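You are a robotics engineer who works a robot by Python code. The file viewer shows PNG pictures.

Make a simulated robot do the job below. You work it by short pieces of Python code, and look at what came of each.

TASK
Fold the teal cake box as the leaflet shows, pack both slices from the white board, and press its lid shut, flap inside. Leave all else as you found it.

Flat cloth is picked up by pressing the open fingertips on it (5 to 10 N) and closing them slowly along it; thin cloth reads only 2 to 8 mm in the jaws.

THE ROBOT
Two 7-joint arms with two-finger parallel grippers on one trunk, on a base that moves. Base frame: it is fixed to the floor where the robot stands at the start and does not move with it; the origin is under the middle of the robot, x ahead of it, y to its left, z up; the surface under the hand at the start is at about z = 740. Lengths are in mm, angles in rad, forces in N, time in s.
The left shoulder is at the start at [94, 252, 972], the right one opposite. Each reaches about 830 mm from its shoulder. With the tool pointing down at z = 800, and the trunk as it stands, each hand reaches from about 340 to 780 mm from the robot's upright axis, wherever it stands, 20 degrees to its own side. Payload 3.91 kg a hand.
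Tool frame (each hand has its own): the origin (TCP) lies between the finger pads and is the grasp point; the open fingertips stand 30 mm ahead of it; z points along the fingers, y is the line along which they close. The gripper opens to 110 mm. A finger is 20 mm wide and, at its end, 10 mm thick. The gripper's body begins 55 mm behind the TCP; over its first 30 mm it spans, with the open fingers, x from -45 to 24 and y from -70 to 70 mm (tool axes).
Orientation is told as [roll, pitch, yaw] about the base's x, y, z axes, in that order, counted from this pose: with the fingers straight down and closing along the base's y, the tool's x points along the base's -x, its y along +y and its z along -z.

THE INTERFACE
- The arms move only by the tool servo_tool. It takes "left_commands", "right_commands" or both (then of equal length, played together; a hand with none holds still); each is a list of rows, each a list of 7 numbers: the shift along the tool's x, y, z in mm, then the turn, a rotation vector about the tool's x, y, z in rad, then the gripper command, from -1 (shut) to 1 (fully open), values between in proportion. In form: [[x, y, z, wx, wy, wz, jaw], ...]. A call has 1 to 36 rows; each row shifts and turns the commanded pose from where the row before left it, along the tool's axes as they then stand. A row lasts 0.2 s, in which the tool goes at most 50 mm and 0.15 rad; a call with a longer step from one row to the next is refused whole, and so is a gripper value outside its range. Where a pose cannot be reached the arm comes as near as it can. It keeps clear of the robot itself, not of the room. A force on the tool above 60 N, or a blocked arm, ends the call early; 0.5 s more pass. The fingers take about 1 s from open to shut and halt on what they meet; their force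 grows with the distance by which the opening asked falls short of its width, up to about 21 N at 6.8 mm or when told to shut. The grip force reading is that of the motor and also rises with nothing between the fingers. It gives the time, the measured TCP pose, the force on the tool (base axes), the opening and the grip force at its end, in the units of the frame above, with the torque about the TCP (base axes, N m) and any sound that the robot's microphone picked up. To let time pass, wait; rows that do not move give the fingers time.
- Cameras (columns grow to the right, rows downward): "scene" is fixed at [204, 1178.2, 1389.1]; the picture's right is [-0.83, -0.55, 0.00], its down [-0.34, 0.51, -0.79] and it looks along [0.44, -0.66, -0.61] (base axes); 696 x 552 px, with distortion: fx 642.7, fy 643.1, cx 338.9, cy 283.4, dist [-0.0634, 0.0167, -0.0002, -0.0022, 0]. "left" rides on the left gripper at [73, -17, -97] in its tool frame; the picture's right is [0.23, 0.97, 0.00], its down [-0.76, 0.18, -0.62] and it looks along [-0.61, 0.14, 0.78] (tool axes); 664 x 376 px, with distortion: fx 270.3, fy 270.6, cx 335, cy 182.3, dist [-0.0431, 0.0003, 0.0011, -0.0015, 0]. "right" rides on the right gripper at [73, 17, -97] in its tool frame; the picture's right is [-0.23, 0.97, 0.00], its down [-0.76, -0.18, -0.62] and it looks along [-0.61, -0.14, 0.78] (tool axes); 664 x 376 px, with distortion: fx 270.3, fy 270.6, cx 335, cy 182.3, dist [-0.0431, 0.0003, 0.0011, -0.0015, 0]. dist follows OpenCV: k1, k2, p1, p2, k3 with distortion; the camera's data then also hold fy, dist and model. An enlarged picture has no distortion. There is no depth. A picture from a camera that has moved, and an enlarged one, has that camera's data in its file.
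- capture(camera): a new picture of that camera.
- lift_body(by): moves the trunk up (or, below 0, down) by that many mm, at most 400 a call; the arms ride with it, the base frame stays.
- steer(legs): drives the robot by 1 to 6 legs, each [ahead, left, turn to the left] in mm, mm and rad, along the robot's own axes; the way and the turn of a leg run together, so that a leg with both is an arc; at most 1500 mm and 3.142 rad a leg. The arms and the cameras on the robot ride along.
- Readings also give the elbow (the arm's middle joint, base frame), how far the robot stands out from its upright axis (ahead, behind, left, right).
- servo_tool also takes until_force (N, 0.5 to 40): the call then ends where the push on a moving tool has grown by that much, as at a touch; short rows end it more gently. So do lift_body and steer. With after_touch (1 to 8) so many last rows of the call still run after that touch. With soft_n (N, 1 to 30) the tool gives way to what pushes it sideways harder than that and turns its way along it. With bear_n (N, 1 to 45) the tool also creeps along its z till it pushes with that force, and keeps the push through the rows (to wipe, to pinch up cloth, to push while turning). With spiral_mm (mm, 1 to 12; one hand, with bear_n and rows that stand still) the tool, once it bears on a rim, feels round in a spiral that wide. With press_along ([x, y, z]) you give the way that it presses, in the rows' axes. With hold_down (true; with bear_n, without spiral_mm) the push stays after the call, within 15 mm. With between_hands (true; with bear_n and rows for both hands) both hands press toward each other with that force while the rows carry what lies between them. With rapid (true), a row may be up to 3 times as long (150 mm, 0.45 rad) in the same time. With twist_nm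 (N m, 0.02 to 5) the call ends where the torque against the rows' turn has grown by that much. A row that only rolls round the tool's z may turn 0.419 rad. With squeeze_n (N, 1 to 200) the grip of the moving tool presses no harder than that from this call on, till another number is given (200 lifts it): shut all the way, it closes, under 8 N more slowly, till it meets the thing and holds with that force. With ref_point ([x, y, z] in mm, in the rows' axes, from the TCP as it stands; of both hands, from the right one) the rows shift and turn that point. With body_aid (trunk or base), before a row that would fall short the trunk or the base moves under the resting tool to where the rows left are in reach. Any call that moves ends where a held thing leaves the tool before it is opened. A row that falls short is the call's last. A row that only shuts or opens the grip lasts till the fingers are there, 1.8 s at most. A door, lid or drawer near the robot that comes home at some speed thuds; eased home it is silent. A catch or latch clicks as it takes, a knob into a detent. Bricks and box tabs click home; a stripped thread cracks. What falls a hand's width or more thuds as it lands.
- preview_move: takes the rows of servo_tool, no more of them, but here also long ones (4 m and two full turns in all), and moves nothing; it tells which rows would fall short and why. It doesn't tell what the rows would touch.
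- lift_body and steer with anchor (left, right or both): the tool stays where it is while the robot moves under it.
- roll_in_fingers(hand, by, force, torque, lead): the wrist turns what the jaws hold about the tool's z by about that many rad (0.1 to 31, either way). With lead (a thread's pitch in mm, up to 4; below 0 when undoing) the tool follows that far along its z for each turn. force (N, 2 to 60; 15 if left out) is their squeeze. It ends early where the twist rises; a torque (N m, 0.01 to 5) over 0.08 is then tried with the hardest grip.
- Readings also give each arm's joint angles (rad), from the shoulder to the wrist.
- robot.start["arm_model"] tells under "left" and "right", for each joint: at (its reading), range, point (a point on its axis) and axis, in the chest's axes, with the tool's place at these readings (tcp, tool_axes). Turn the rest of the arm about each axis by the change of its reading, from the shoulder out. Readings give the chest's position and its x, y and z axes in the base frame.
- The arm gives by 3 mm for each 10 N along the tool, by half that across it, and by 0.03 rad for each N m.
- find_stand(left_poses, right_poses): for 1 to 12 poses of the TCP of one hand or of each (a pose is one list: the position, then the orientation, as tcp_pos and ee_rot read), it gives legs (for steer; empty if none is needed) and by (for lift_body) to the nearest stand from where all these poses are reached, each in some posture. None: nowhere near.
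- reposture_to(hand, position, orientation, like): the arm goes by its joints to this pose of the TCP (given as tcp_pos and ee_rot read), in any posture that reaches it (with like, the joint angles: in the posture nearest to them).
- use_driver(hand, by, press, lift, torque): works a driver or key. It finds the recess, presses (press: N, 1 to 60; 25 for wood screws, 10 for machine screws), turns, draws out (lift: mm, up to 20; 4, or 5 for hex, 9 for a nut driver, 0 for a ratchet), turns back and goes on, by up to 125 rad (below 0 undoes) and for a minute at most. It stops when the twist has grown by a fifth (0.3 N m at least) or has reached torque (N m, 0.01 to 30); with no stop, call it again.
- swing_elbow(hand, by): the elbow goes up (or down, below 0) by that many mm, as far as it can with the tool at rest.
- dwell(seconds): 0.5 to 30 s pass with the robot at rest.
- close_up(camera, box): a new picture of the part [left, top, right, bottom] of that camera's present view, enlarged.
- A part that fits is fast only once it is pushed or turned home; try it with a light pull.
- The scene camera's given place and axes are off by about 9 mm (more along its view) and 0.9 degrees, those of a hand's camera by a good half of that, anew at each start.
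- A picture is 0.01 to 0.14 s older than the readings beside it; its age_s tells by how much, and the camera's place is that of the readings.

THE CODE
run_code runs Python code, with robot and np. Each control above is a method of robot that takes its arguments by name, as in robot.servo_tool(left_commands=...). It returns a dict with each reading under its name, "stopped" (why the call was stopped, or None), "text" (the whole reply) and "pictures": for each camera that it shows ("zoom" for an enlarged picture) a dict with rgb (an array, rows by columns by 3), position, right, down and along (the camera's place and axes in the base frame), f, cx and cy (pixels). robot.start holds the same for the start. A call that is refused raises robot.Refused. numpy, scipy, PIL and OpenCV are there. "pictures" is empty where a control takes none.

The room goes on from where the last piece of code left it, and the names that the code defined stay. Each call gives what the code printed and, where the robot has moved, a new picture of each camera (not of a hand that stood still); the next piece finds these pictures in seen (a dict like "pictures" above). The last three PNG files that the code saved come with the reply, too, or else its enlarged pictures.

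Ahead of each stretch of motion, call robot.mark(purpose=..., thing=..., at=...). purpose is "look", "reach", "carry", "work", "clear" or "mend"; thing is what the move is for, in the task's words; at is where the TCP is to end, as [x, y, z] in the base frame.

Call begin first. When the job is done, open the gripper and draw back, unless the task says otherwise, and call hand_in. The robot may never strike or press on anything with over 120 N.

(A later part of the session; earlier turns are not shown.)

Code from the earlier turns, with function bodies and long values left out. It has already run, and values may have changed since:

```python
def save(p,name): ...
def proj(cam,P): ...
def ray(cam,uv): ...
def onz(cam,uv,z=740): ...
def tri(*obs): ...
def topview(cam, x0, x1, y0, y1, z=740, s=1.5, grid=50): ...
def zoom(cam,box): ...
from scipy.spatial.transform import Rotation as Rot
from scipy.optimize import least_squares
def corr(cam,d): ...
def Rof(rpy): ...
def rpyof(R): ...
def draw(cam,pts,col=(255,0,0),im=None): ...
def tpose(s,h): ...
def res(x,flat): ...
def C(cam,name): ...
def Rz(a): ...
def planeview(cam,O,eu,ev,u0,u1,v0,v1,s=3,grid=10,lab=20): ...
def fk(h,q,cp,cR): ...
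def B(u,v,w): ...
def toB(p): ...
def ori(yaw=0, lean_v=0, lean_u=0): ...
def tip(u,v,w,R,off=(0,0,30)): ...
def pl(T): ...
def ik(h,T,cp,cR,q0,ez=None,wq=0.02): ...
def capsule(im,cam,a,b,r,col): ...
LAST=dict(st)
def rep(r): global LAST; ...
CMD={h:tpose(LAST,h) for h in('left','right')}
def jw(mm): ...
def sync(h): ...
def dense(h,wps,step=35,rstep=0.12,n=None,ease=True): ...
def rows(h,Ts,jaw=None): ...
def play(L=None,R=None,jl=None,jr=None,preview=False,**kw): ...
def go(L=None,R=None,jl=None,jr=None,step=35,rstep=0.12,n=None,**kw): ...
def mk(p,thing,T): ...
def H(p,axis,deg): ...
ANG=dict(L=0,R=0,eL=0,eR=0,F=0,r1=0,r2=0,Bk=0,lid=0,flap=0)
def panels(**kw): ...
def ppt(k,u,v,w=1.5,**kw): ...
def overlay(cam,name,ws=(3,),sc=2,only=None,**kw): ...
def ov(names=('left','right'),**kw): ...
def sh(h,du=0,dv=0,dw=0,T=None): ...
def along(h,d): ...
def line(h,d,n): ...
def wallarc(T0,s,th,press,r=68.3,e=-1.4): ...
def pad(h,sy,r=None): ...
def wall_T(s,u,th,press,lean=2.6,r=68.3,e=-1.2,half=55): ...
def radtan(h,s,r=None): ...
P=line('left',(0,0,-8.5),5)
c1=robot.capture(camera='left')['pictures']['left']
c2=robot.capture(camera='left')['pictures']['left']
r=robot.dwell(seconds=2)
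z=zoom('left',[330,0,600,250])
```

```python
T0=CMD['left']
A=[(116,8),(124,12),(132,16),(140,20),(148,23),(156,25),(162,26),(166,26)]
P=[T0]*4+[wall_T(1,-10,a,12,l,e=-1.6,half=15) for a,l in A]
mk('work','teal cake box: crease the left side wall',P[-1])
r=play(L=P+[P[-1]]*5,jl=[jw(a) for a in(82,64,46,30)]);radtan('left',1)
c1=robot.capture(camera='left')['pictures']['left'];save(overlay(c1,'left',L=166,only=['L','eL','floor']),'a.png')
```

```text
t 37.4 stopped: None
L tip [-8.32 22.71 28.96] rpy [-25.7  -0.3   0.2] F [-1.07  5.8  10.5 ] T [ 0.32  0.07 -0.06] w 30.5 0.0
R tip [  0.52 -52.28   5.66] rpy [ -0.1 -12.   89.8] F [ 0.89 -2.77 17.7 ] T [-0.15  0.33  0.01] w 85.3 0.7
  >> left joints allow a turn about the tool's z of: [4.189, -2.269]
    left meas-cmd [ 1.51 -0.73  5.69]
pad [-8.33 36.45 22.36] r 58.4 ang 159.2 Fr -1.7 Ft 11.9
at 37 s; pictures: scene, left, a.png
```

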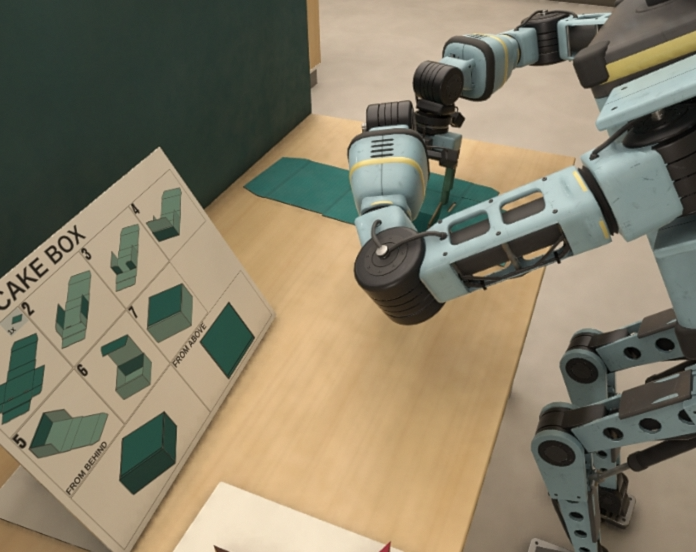

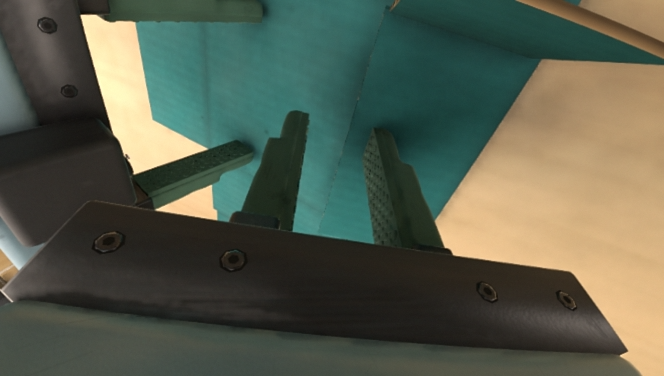

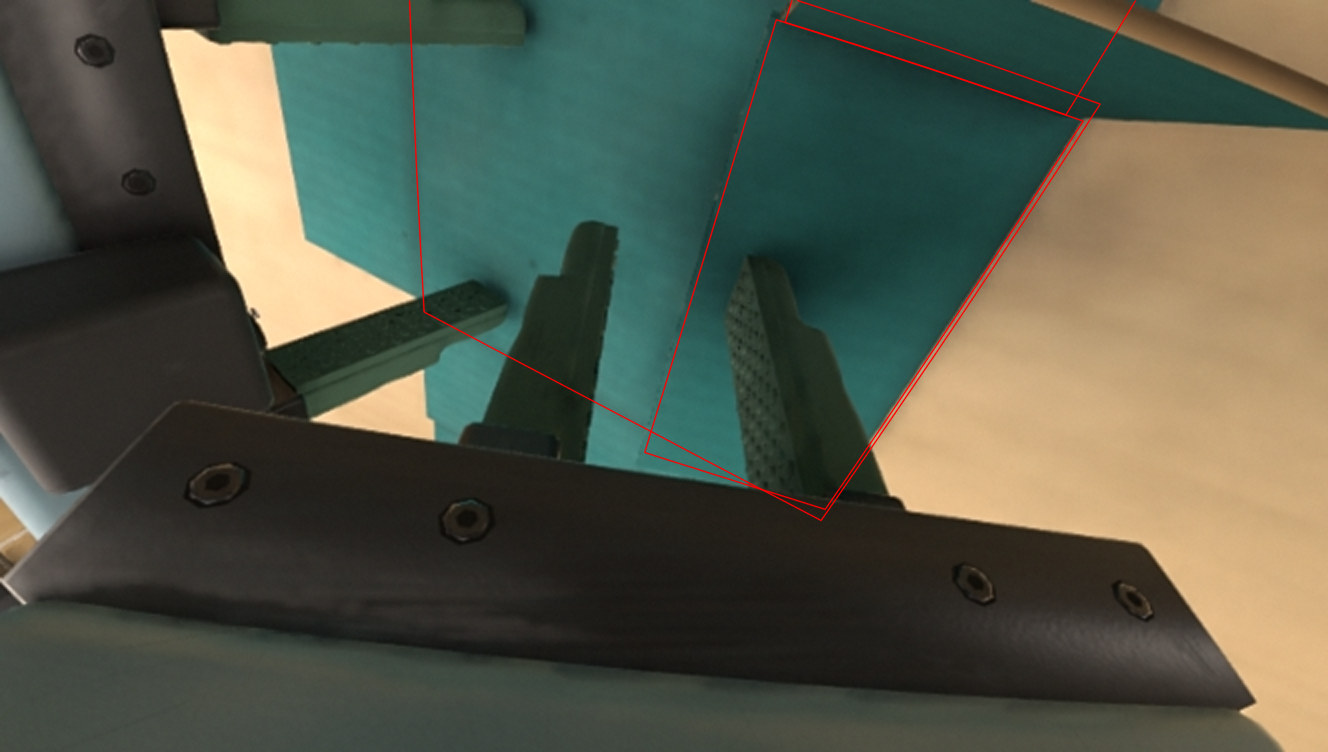

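```python
c2=robot.capture(camera='right')['pictures']['right'];save(overlay(c2,'right',L=162),'a.png')
save(zoom('scene',[380,130,560,290]),'b.png')
save(zoom('left',[340,0,664,184]),'c.png')
```

```text
at 37 s; pictures: a.png, b.png, c.png
```

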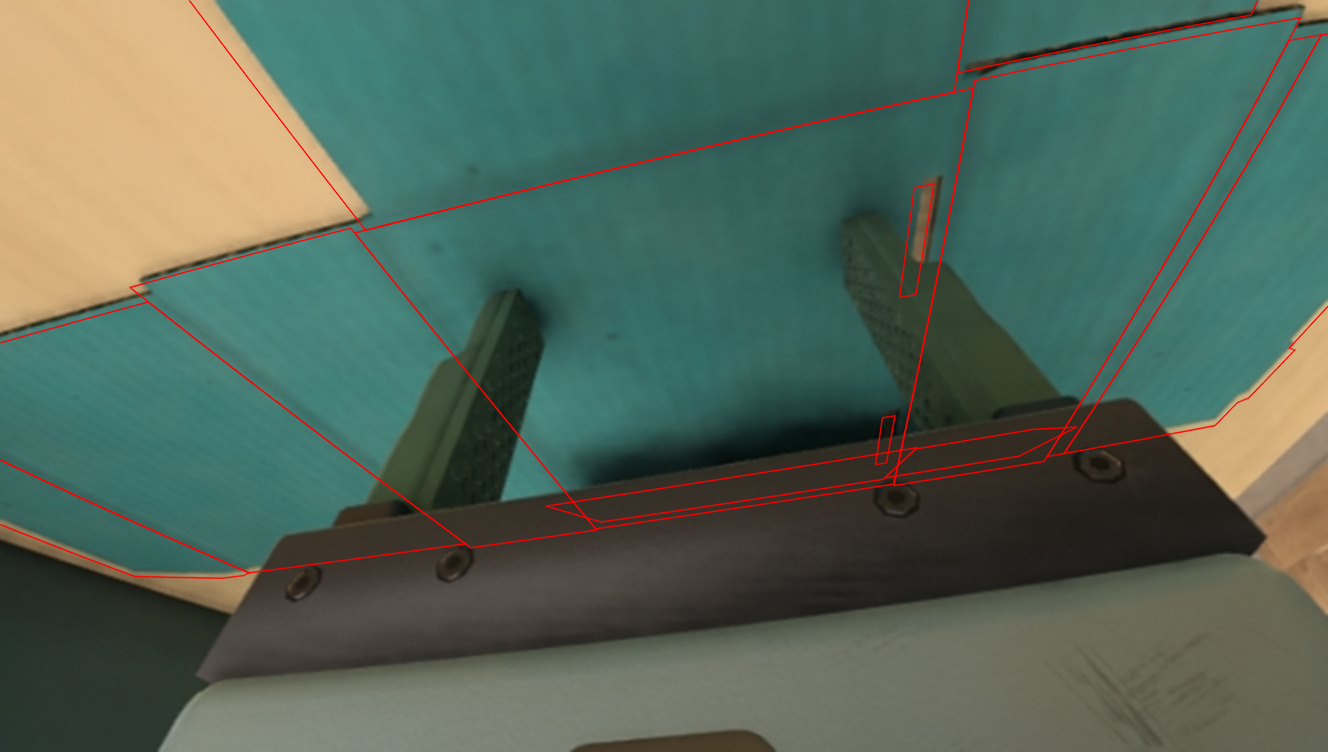

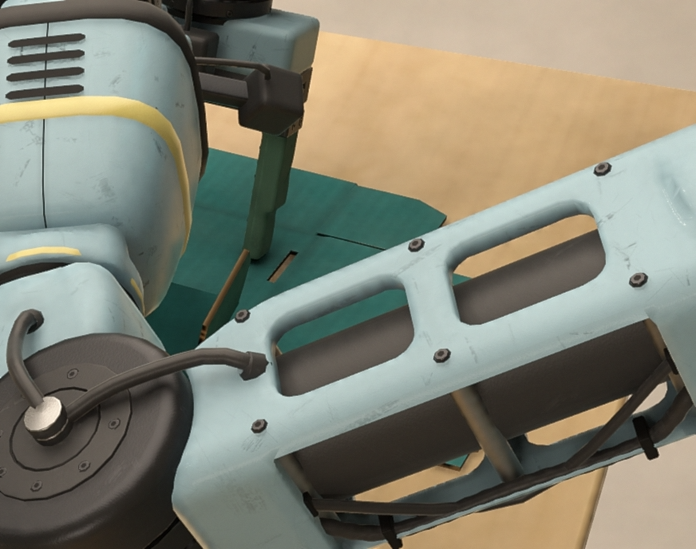

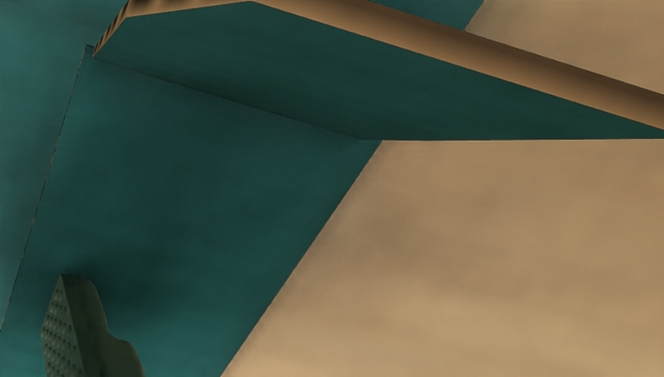

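```python
P=[wall_T(1,-10,a,12,l,e=-1.6,half=15) for a,l in [(160,26),(150,23),(138,19),(126,14),(116,10)]]
P+=[tip(-10,v,w,ori(0,8)) for v,w in((58,60),(64,63),(70,66),(75,72),(78,82),(80,92))]
mk('mend','teal cake box: left side wall',P[-1])
r=play(L=P,jl=[jw(30)]*5+[jw(a) for a in(48,66,84,100,110)])
def fitang(cam,name,items,free,pose=False):
    c=C(cam,name)
    def f(x):
        kw=dict(zip(free,x));d=x[len(free):] if pose else np.zeros(3)
        return np.concatenate([proj(c,B(*(Rz(np.radians(d[2]))@ppt(k,*p,**kw)+[d[0],d[1],0])))[0]-uv for k,p,uv in items]+[d*0.05])
    o=least_squares(f,list(free.values())+([0,0,0] if pose else []));print(list(free),o.x,'res',o.fun.round(1));return o.x
c1=robot.capture(camera='left')['pictures']['left'];save(overlay(c1,'left',L=60,only=['L','eL','floor']),'a.png')
```

```text
t 40.0 stopped: None
L tip [-11.25  76.49  90.69] rpy [-8.  -0.3  0.1] F [ 0.77 -0.46  0.  ] T [-0.03 -0.01 -0.01] w 109.8 0.1
R tip [  0.52 -52.25   5.67] rpy [ -0.1 -12.1  89.8] F [-1.66 -2.08 18.1 ] T [-0.12  0.34  0.04] w 85.3 0.2
  >> left joints allow a turn about the tool's z of: [4.189, -1.745]
    left meas-cmd [-1.43 -3.53 -1.31]
at 40 s; pictures: scene, left, a.png
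```

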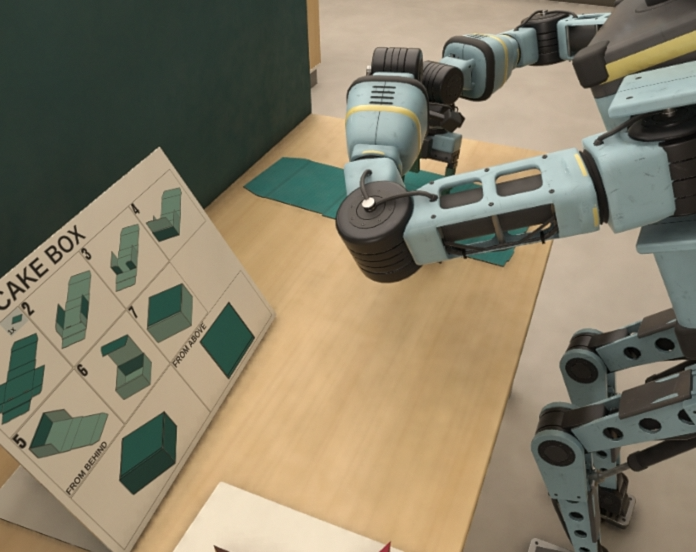

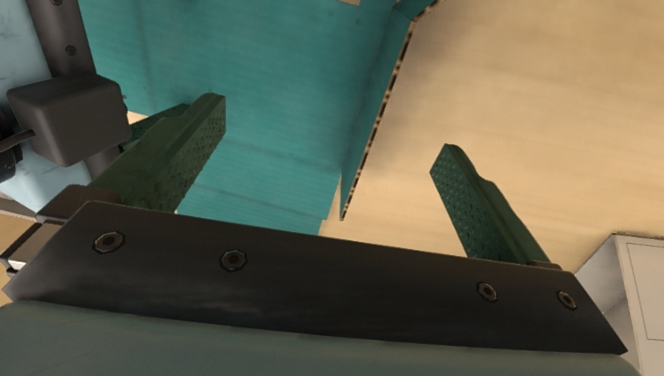

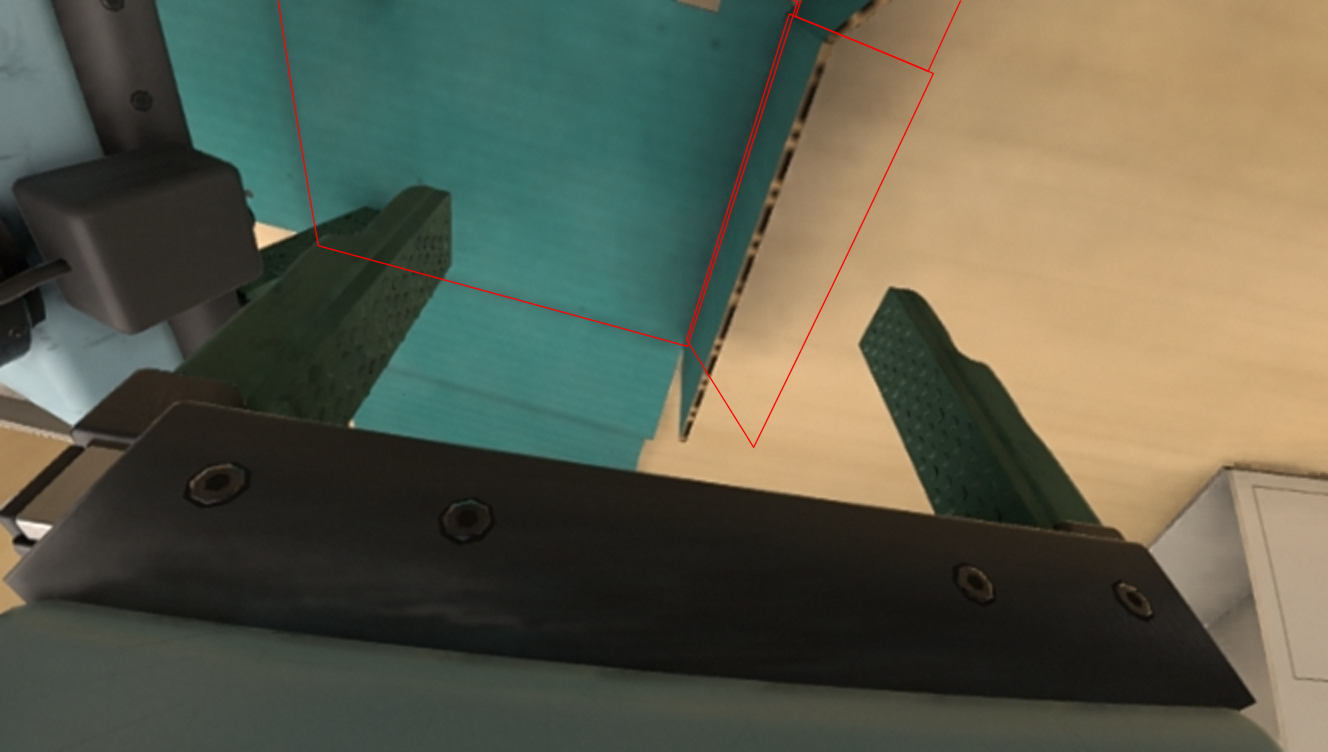

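```python
z=zoom('left',[370,0,480,62]);save(z,'a.png')
fitang(c1,'left',[('L',(-68,159.3,1.5),(412,22)),('L',(69,159.3,1.5),(341.5,219.5))],{'L':85})
z=zoom('left',[300,0,520,125]);save(overlay(z,'left',ws=(1.5,),L=87,eL=-25,only=['L','eL','slotL']),'b.png')
```

```text
['L'] [86.31] res [ 0.9 -1.3 -1.2  1.9  0.   0.   0. ]
at 40 s; pictures: a.png, b.png
```

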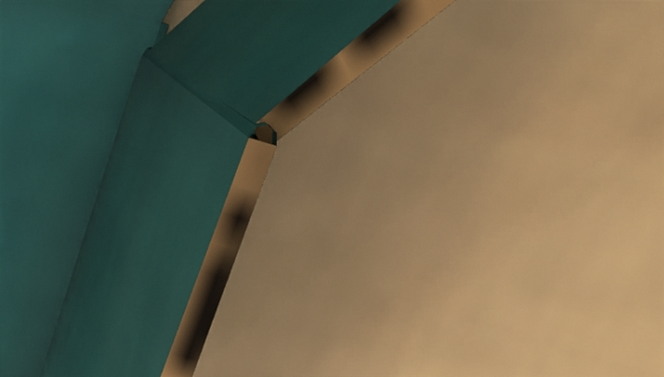

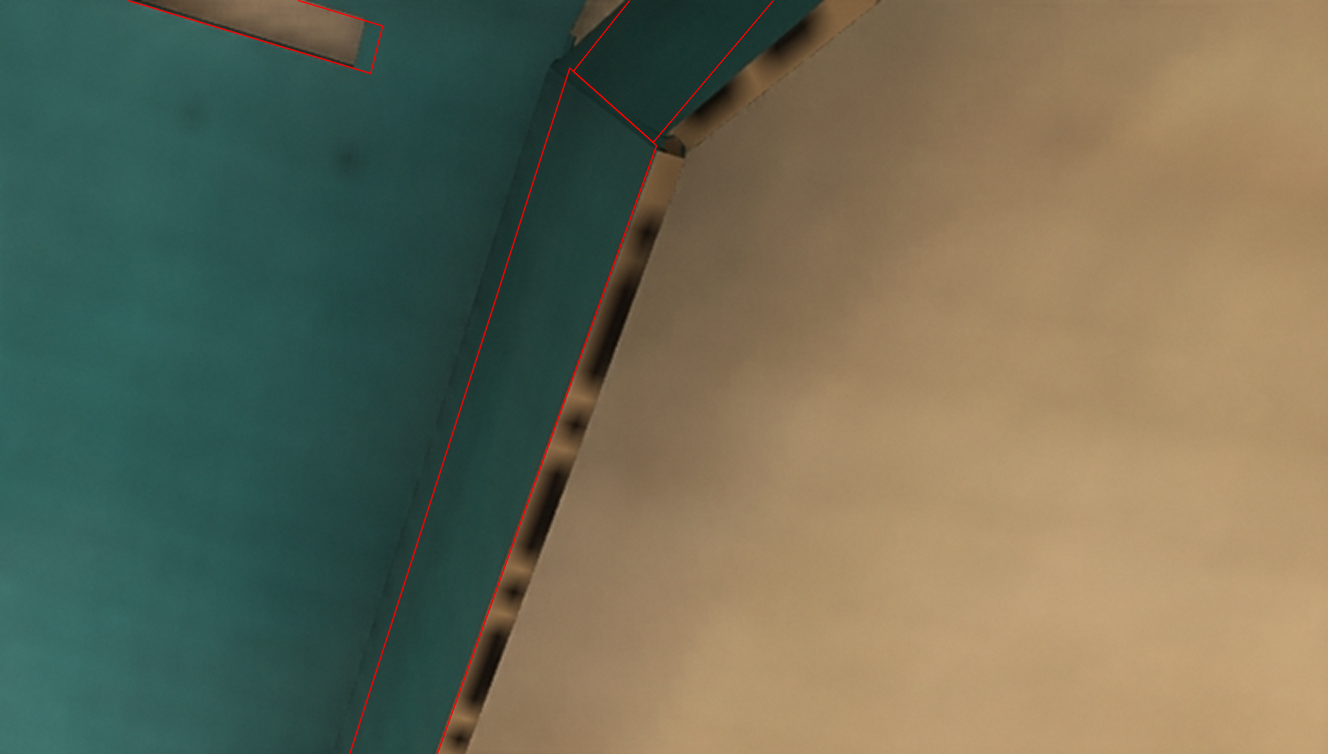

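```python
def nudge(h,k=0.7):
    p,R=tpose(LAST,h);CMD[h]=(CMD[h][0]+k*(p-CMD[h][0]),CMD[h][1]@Rot.from_rotvec(0.5*Rot.from_matrix(CMD[h][1].T@R).as_rotvec()).as_matrix())
nudge('left')
def earpath(s,phis,rad=45,w=12,half=25):
    return [tip(-68-rad*np.cos(np.radians(f)),s*(91-rad*np.sin(np.radians(f))+7+half),w,ori(0)) for f in phis]
E=earpath(1,range(-78,115,16))
W=[tip(-62,155,86,ori(0,1)),sh(None,dw=45,T=E[0]),E[0]]
mk('reach','teal cake box: left ear',W[-1])
r=go(L=W,jl=jw(50),step=28)
c1=robot.capture(camera='left')['pictures']['left'];save(overlay(c1,'left',L=86,eL=-42,only=['L','eL','floor']),'a.png')
```

```text
t 42.1 stopped: None
L tip [-76.98 168.85  12.6 ] rpy [-0.1 -0.1  0.2] F [ 0.28 -0.32 -0.2 ] T [-0.04  0.    0.04] w 49.9 0.1
R tip [  0.52 -52.25   5.67] rpy [ -0.1 -12.1  89.8] F [-1.84 -1.87 19.2 ] T [-0.13  0.34  0.01] w 85.3 0.3
  >> left joints allow a turn about the tool's z of: [4.363, -1.745]
    left meas-cmd [0.35 1.89 0.6 ]
at 42 s; pictures: scene, left, a.png
```

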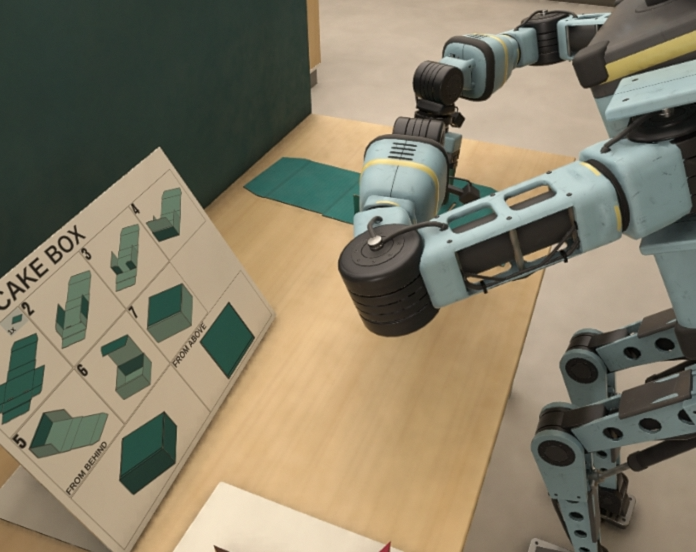

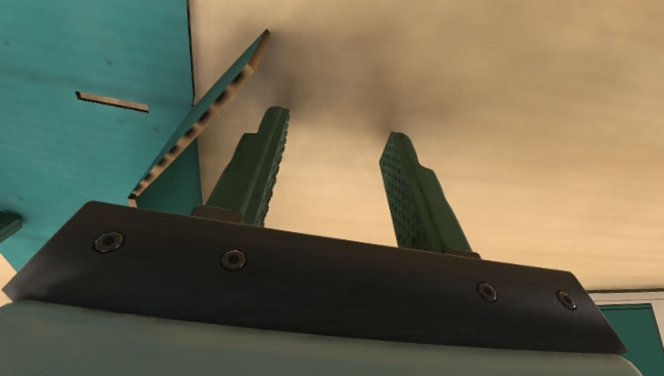

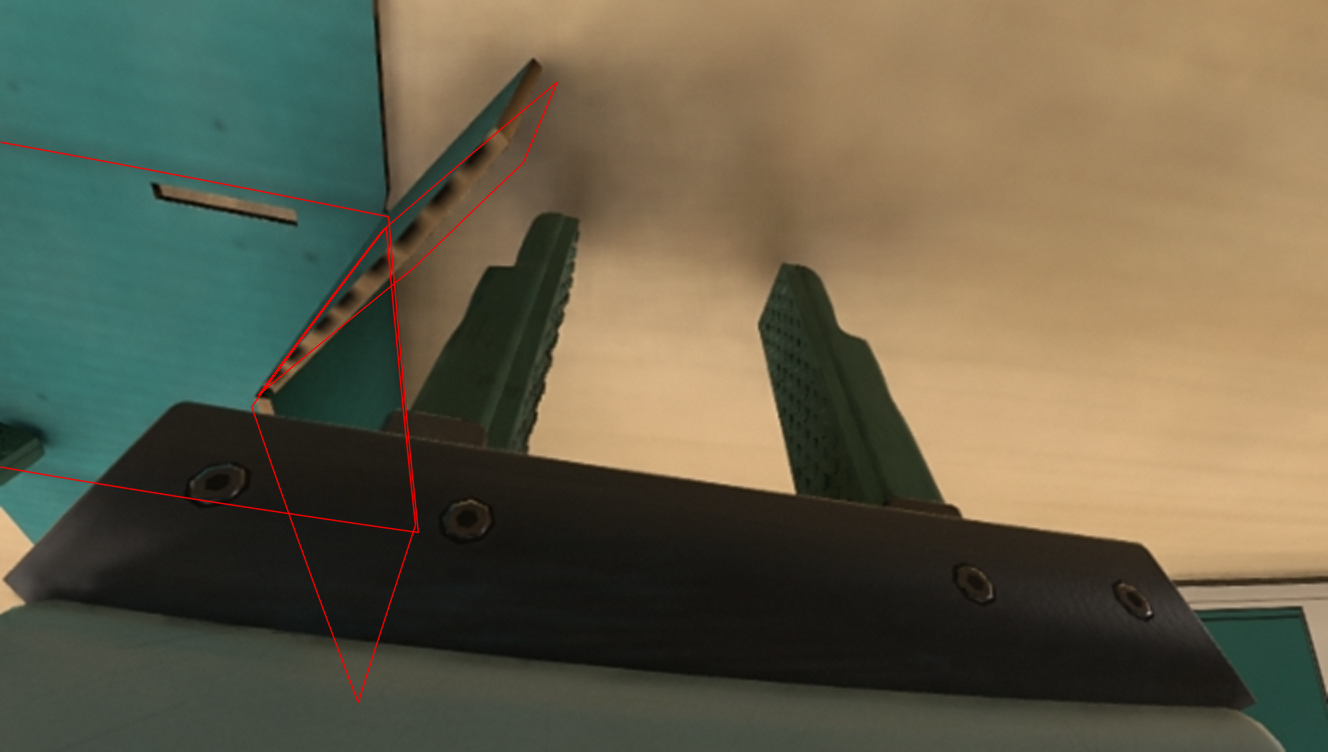

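```python
nudge('left',0.8)
P=E[1:]+[tip(-41,84.5,12,ori(0)),tip(-31,83.5,12,ori(0))]
mk('work','teal cake box: left ear',P[-1])
r=play(L=P,until_force=8)
c1=robot.capture(camera='left')['pictures']['left'];save(overlay(c1,'left',L=86,eL=145,only=['L','eL','floor']),'a.png')
```

```text
t 45.9 stopped: stopped in row 7 (left hand): the force on the tool changed by as much as was asked; the commanded pose now lies on the row's line, as far along as the tool got
L tip [-111.73  112.66   12.9 ] rpy [ 0.  -0.2  0.3] F [-1.93  5.06  1.9 ] T [-0.04 -0.03 -0.02] w 48.6 0.1
R tip [  0.6  -52.39   5.66] rpy [ -0.1 -12.   90. ] F [-1.04 -3.23 18.7 ] T [-0.16  0.32  0.06] w 85.3 0.5
  >> left joints allow a turn about the tool's z of: [4.538, -1.571] | stopped in row 7 (left hand): the force on the tool changed by as much as was asked; the commanded pose now lies on the row's line, as far along as the tool got
    left meas-cmd [-80.82  29.15   0.9 ]
at 46 s; pictures: scene, left, a.png
```

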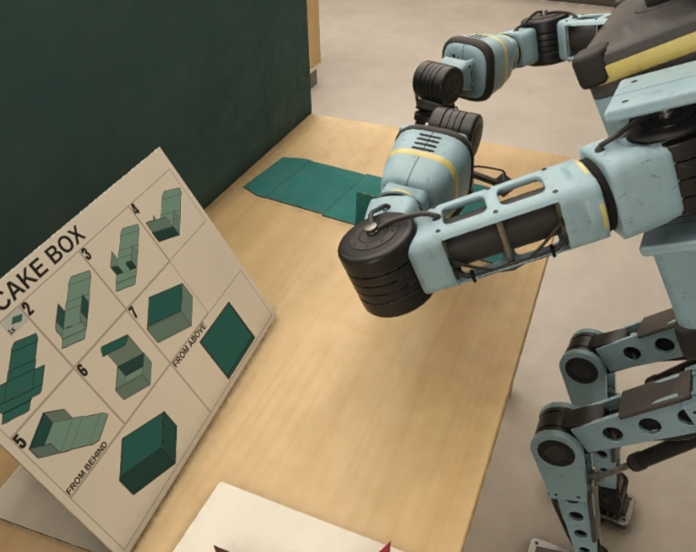

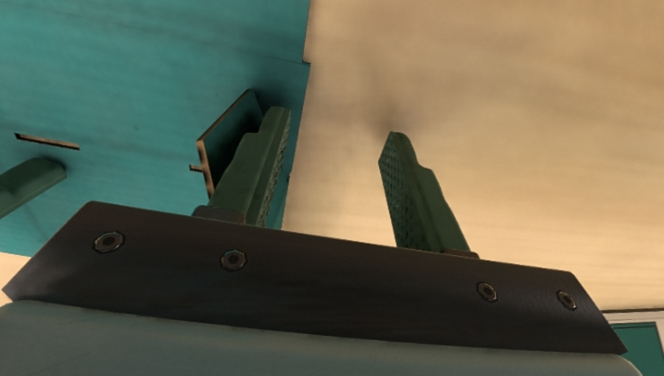

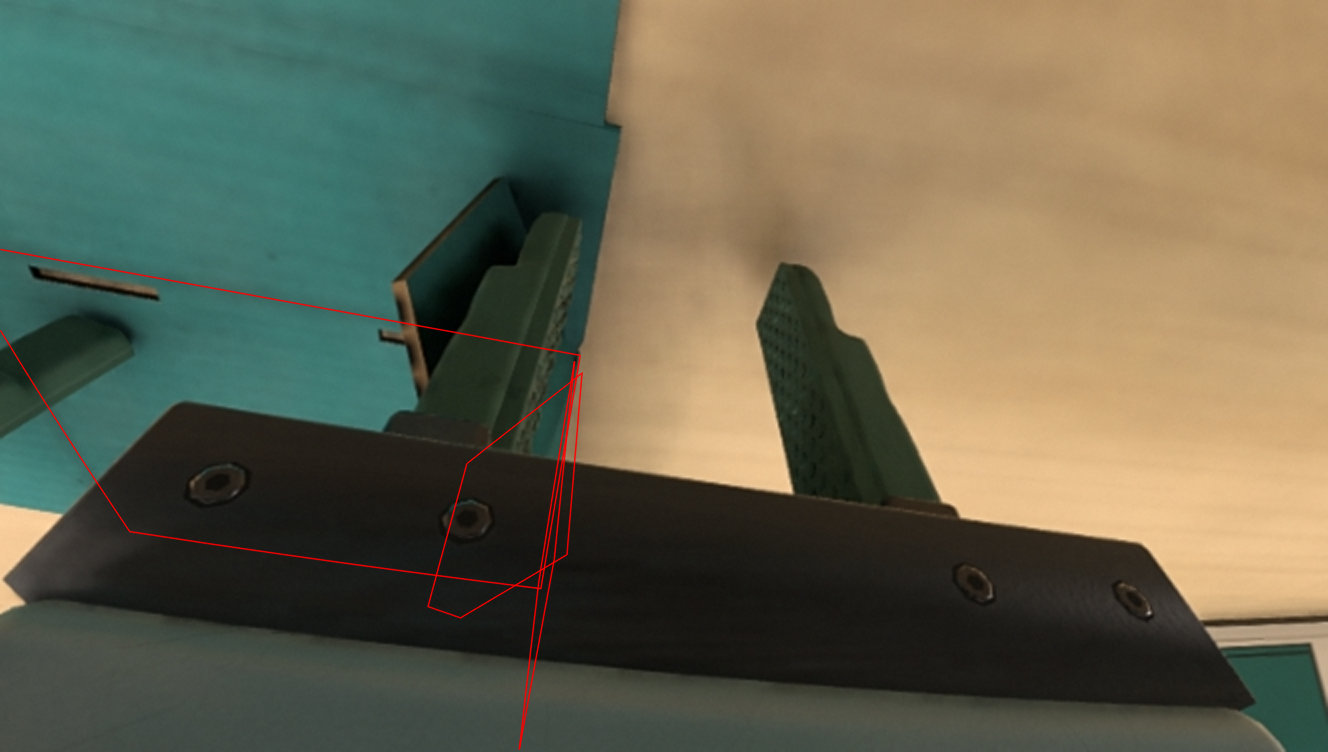

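```python
x=fitang(c1,'left',[('eL',(-128,95,1.5),(251,89.5)),('eL',(-128,147.3,1.5),(200,141))],{'L':105,'eL':12})
z=zoom('left',[130,70,400,225]);save(overlay(z,'left',ws=(0,3),L=x[0],eL=x[1],only=['eL','F','slotL']),'a.png')
```

```text
['L', 'eL'] [95.39 25.19] res [ 0.2 -0.1 -0.1  0.3  0.   0.   0. ]
at 46 s; pictures: a.png
```

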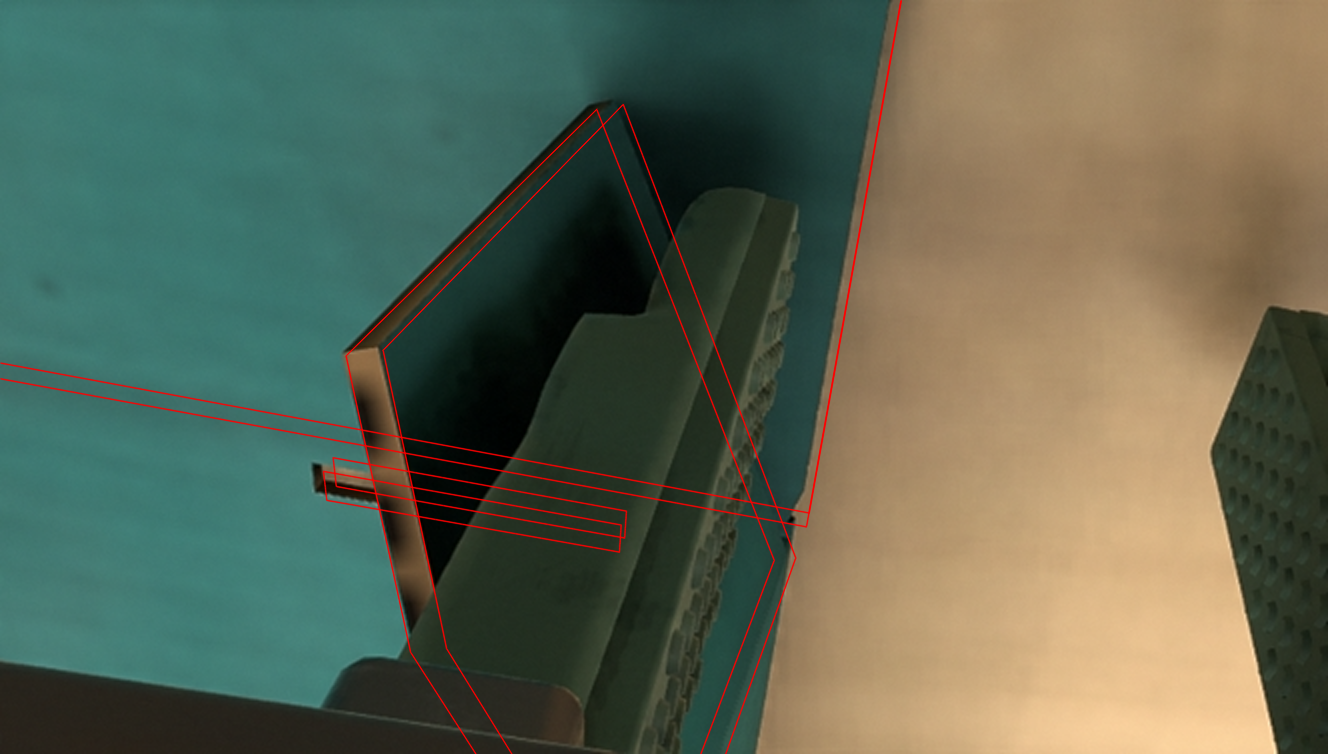

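```python
def earpath2(s,spec,rad=45,half=25):
    return [tip(-68-rad*np.cos(np.radians(f)),s*(91-rad*np.sin(np.radians(f))+7),w,ori(0,s*l),(0,-s*half,30)) for f,l,w in spec]
P=earpath2(1,[(15,6,15),(22,12,17),(34,12,17),(50,12,17),(66,7,15),(82,2,13),(98,0,12),(114,0,12)])+[tip(-41,84.5,12,ori(0)),tip(-31,83.5,12,ori(0))]
mk('work','teal cake box: left ear',P[-1])
r=play(L=P,until_force=8)
c1=robot.capture(camera='left')['pictures']['left'];save(overlay(c1,'left',L=86,eL=145,only=['L','eL','floor']),'a.png')
```

```text
t 50.5 stopped: None
L tip [-31.4   80.56  10.2 ] rpy [ 0.2  0.2 -0.4] F [-0.84 -0.54 -0.3 ] T [-0.03 -0.01 -0.02] w 49.8 0.7
R tip [  0.6  -52.36   5.67] rpy [ -0.1 -12.1  90. ] F [-1.1  -2.63 18.5 ] T [-0.18  0.36  0.05] w 85.3 0.3
  >> left joints allow a turn about the tool's z of: [4.363, -1.745]
    left meas-cmd [-0.31 -3.06 -1.8 ]
at 50 s; pictures: scene, left, a.png
```

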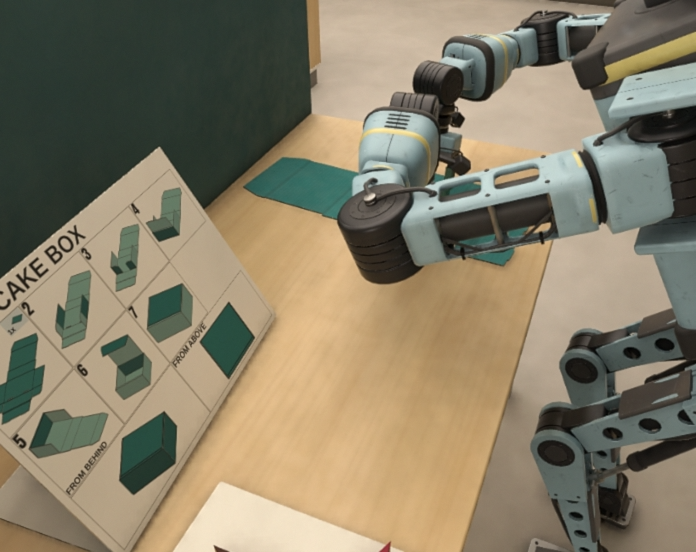

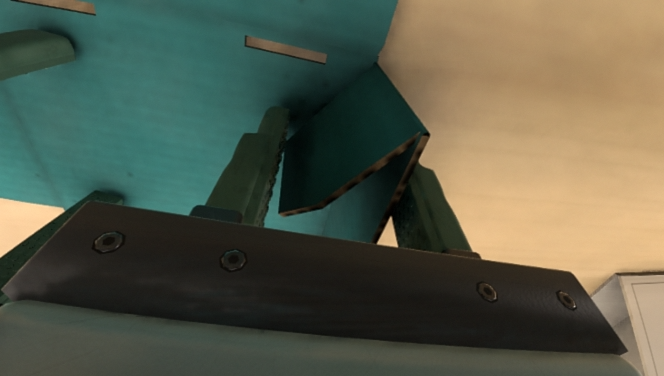

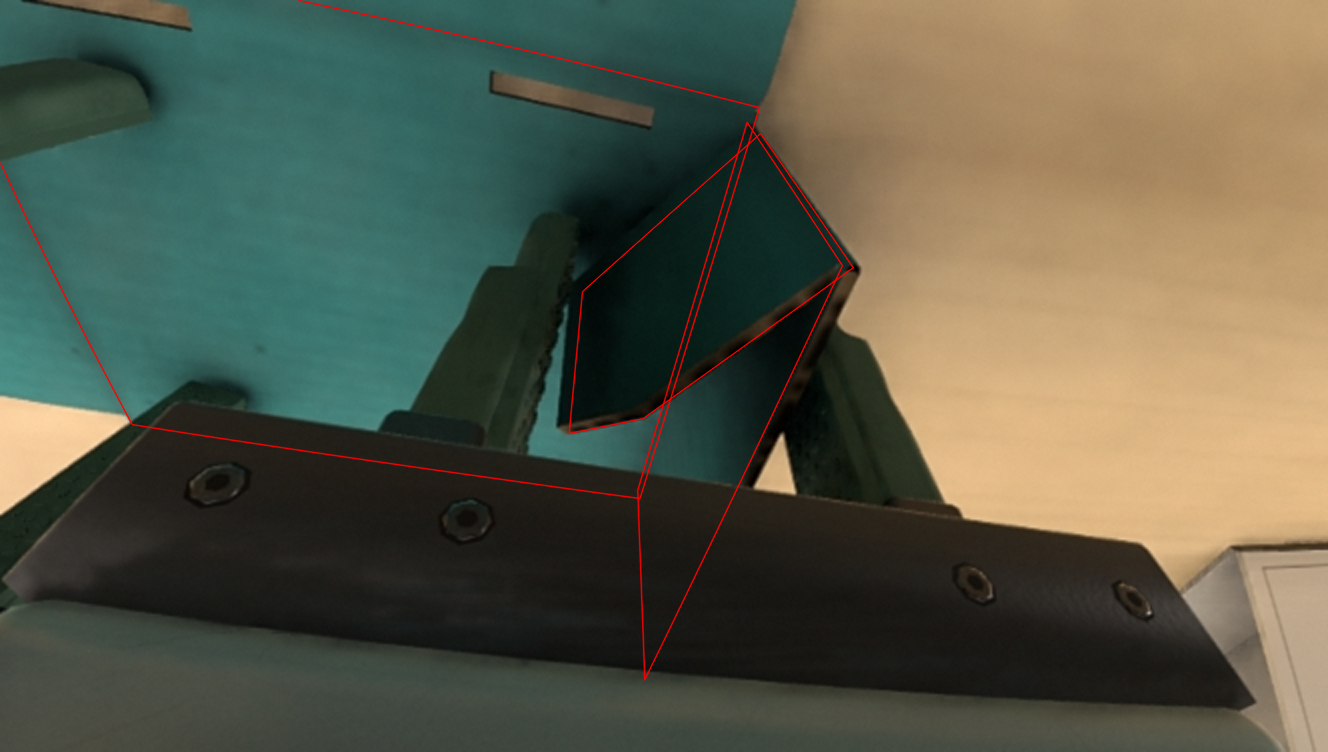

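```python
nudge('left',0.8)
T=tip(-31,84.5,12,ori(0))
P=[sh('left',0,1.5,.5),T,T,T]+[T]*4
mk('work','teal cake box: left ear',T)
r=play(L=P,jl=[jw(a) for a in(40,30,22,19)])
c1=robot.capture(camera='left')['pictures']['left'];save(overlay(c1,'left',L=88,eL=164,only=['L','eL','floor']),'a.png')
W=[tip(-33,76,30,ori(0)),tip(-35,74,85,ori(0))]
mk('clear','teal cake box: left ear',W[-1])
r=go(L=W,jl=[jw(a) for a in(40,60,80,85)],step=18)
c2=robot.capture(camera='left')['pictures']['left'];save(overlay(c2,'left',L=86,eL=85,only=['L','eL','floor']),'b.png')
```

```text
t 52.5 stopped: None
L tip [-31.59  85.41  11.7 ] rpy [ 0.1 -0.3  0.1] F [-0.58 -1.06  0.8 ] T [-0.03  0.   -0.01] w 18.5 0.0
R tip [  0.6  -52.36   5.67] rpy [ -0.1 -12.1  90. ] F [ 0.13 -2.32 18.5 ] T [-0.15  0.32  0.04] w 85.3 0.3
  >> left joints allow a turn about the tool's z of: [4.363, -1.745]
    left meas-cmd [-0.74  0.88 -0.3 ]
t 54.2 stopped: None
L tip [-33.89  74.99  84.2 ] rpy [-0.1 -0.1  0. ] F [-0.93 -0.43  0.  ] T [-0.01  0.02  0.01] w 85.6 0.0
R tip [  0.61 -52.26   5.67] rpy [ -0.1 -12.1  90. ] F [-1.91 -2.76 19.  ] T [-0.14  0.31  0.04] w 85.3 0.6
  >> left joints allow a turn about the tool's z of: [4.363, -1.571]
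    left meas-cmd [ 1.08  1.02 -0.8 ]
at 54 s; pictures: scene, left, a.png, b.png
```

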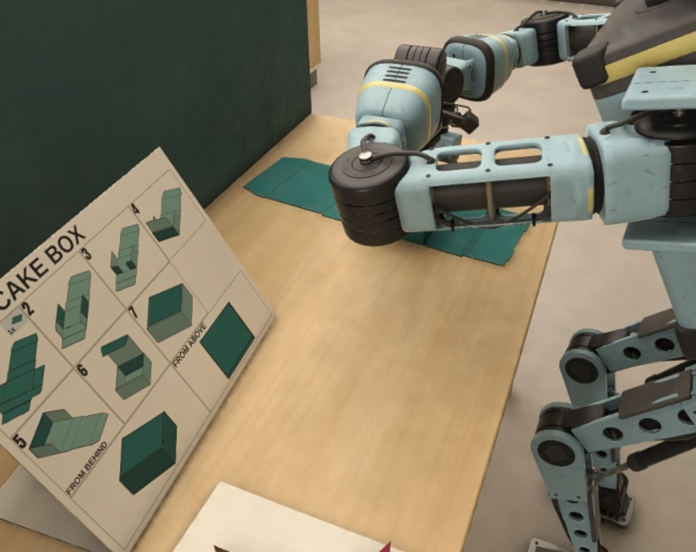

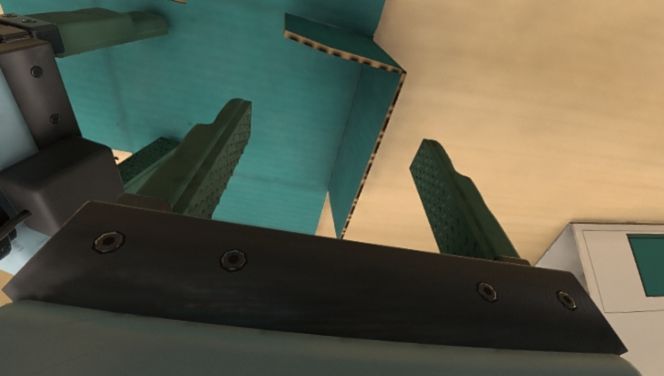

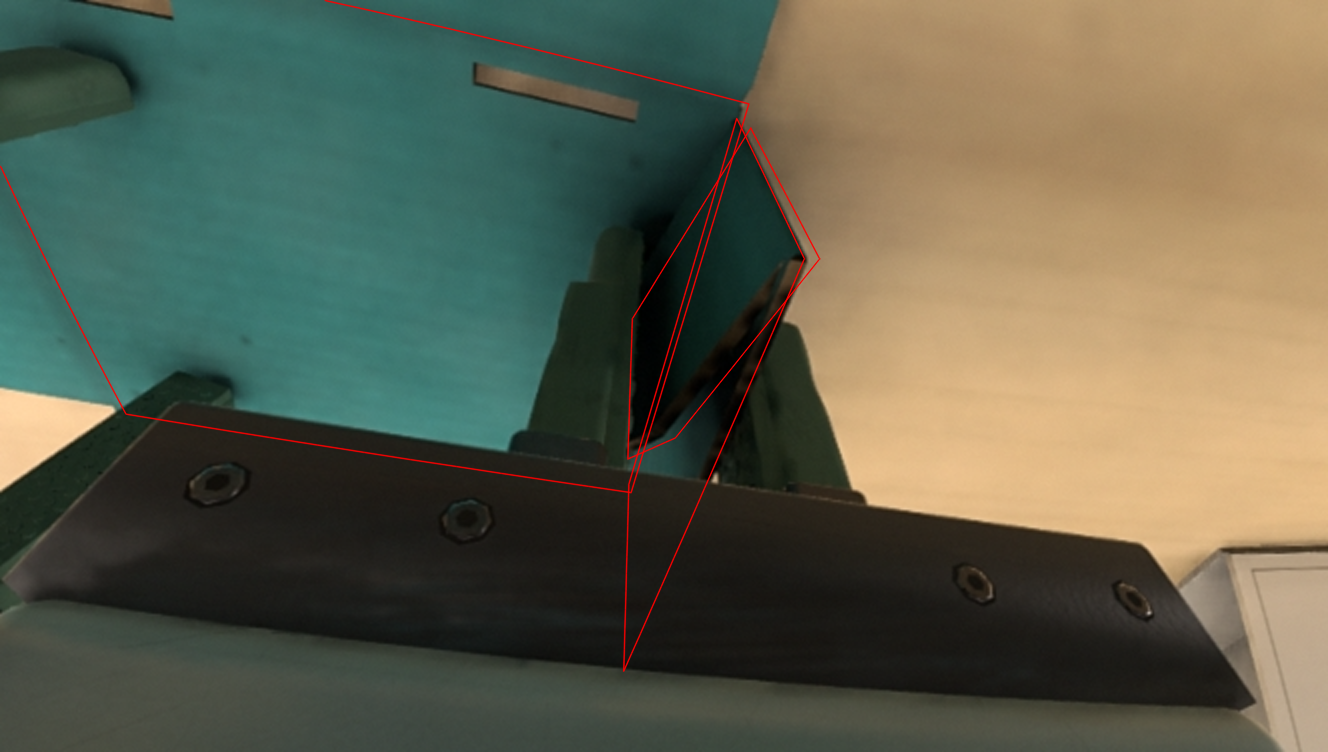

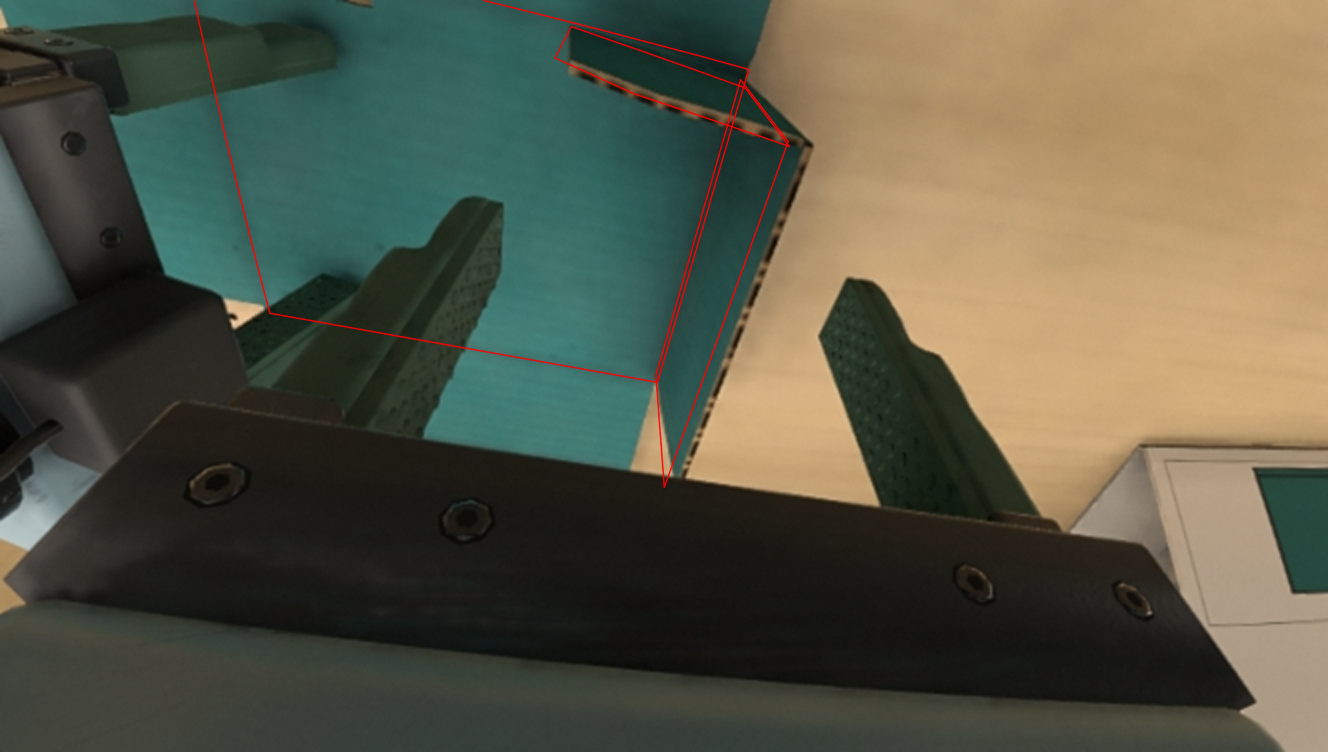

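```python
ANG.update(L=82,eL=85);sync('right');nudge('left',0.5)
RR=ori(0,-2.6)
Lw=[tip(0,66,84,ori(-62,8)),tip(5,52,62,ori(-80,11)),tip(5,42,14,ori(-90,12))]
Rw=[tip(0,-56,20,ori(86,-12)),tip(-4,-100,28,ori(55,-9)),tip(-10,-167,16,ori(12,-3),(0,-55,30)),tip(-10,-165,4.5,RR,(0,-55,30))]
go(Lw,Rw,jw(85),1,preview=True)
mk('reach','teal cake box: right side wall',Rw[-1])
r=go(Lw,Rw,jw(85),[jw(85)]*3+[1]);print(pad('right',-1),pad('right',1))
ov(only=['R','eR','floor','slotL','slotR','L','eL'])
```

```text
15 every row is in reach
t 57.7 stopped: None
L tip [ 4.81 42.22 15.97] rpy [ -0.2 -12.1 -89.8] F [ 0.63  0.35 -0.5 ] T [-0.05  0.03  0.01] w 85.6 0.1
R tip [ -10.79 -112.91    3.01] rpy [ 1.6  0.  -0.1] F [-0.52 -0.26  8.8 ] T [-0.63  0.04 -0.02] w 109.7 0.1
  >> left joints allow a turn about the tool's z of: [2.618, -3.665] | right joints allow a turn about the tool's z of: [1.92, -4.189]
    left meas-cmd [-0.09  0.3   1.96]
    right meas-cmd [-0.79 -2.33 -3.96]
[ -10.84 -167.73    1.48] [-10.74 -58.08   4.55]
at 58 s; pictures: scene, right, left, a.png, b.png
```

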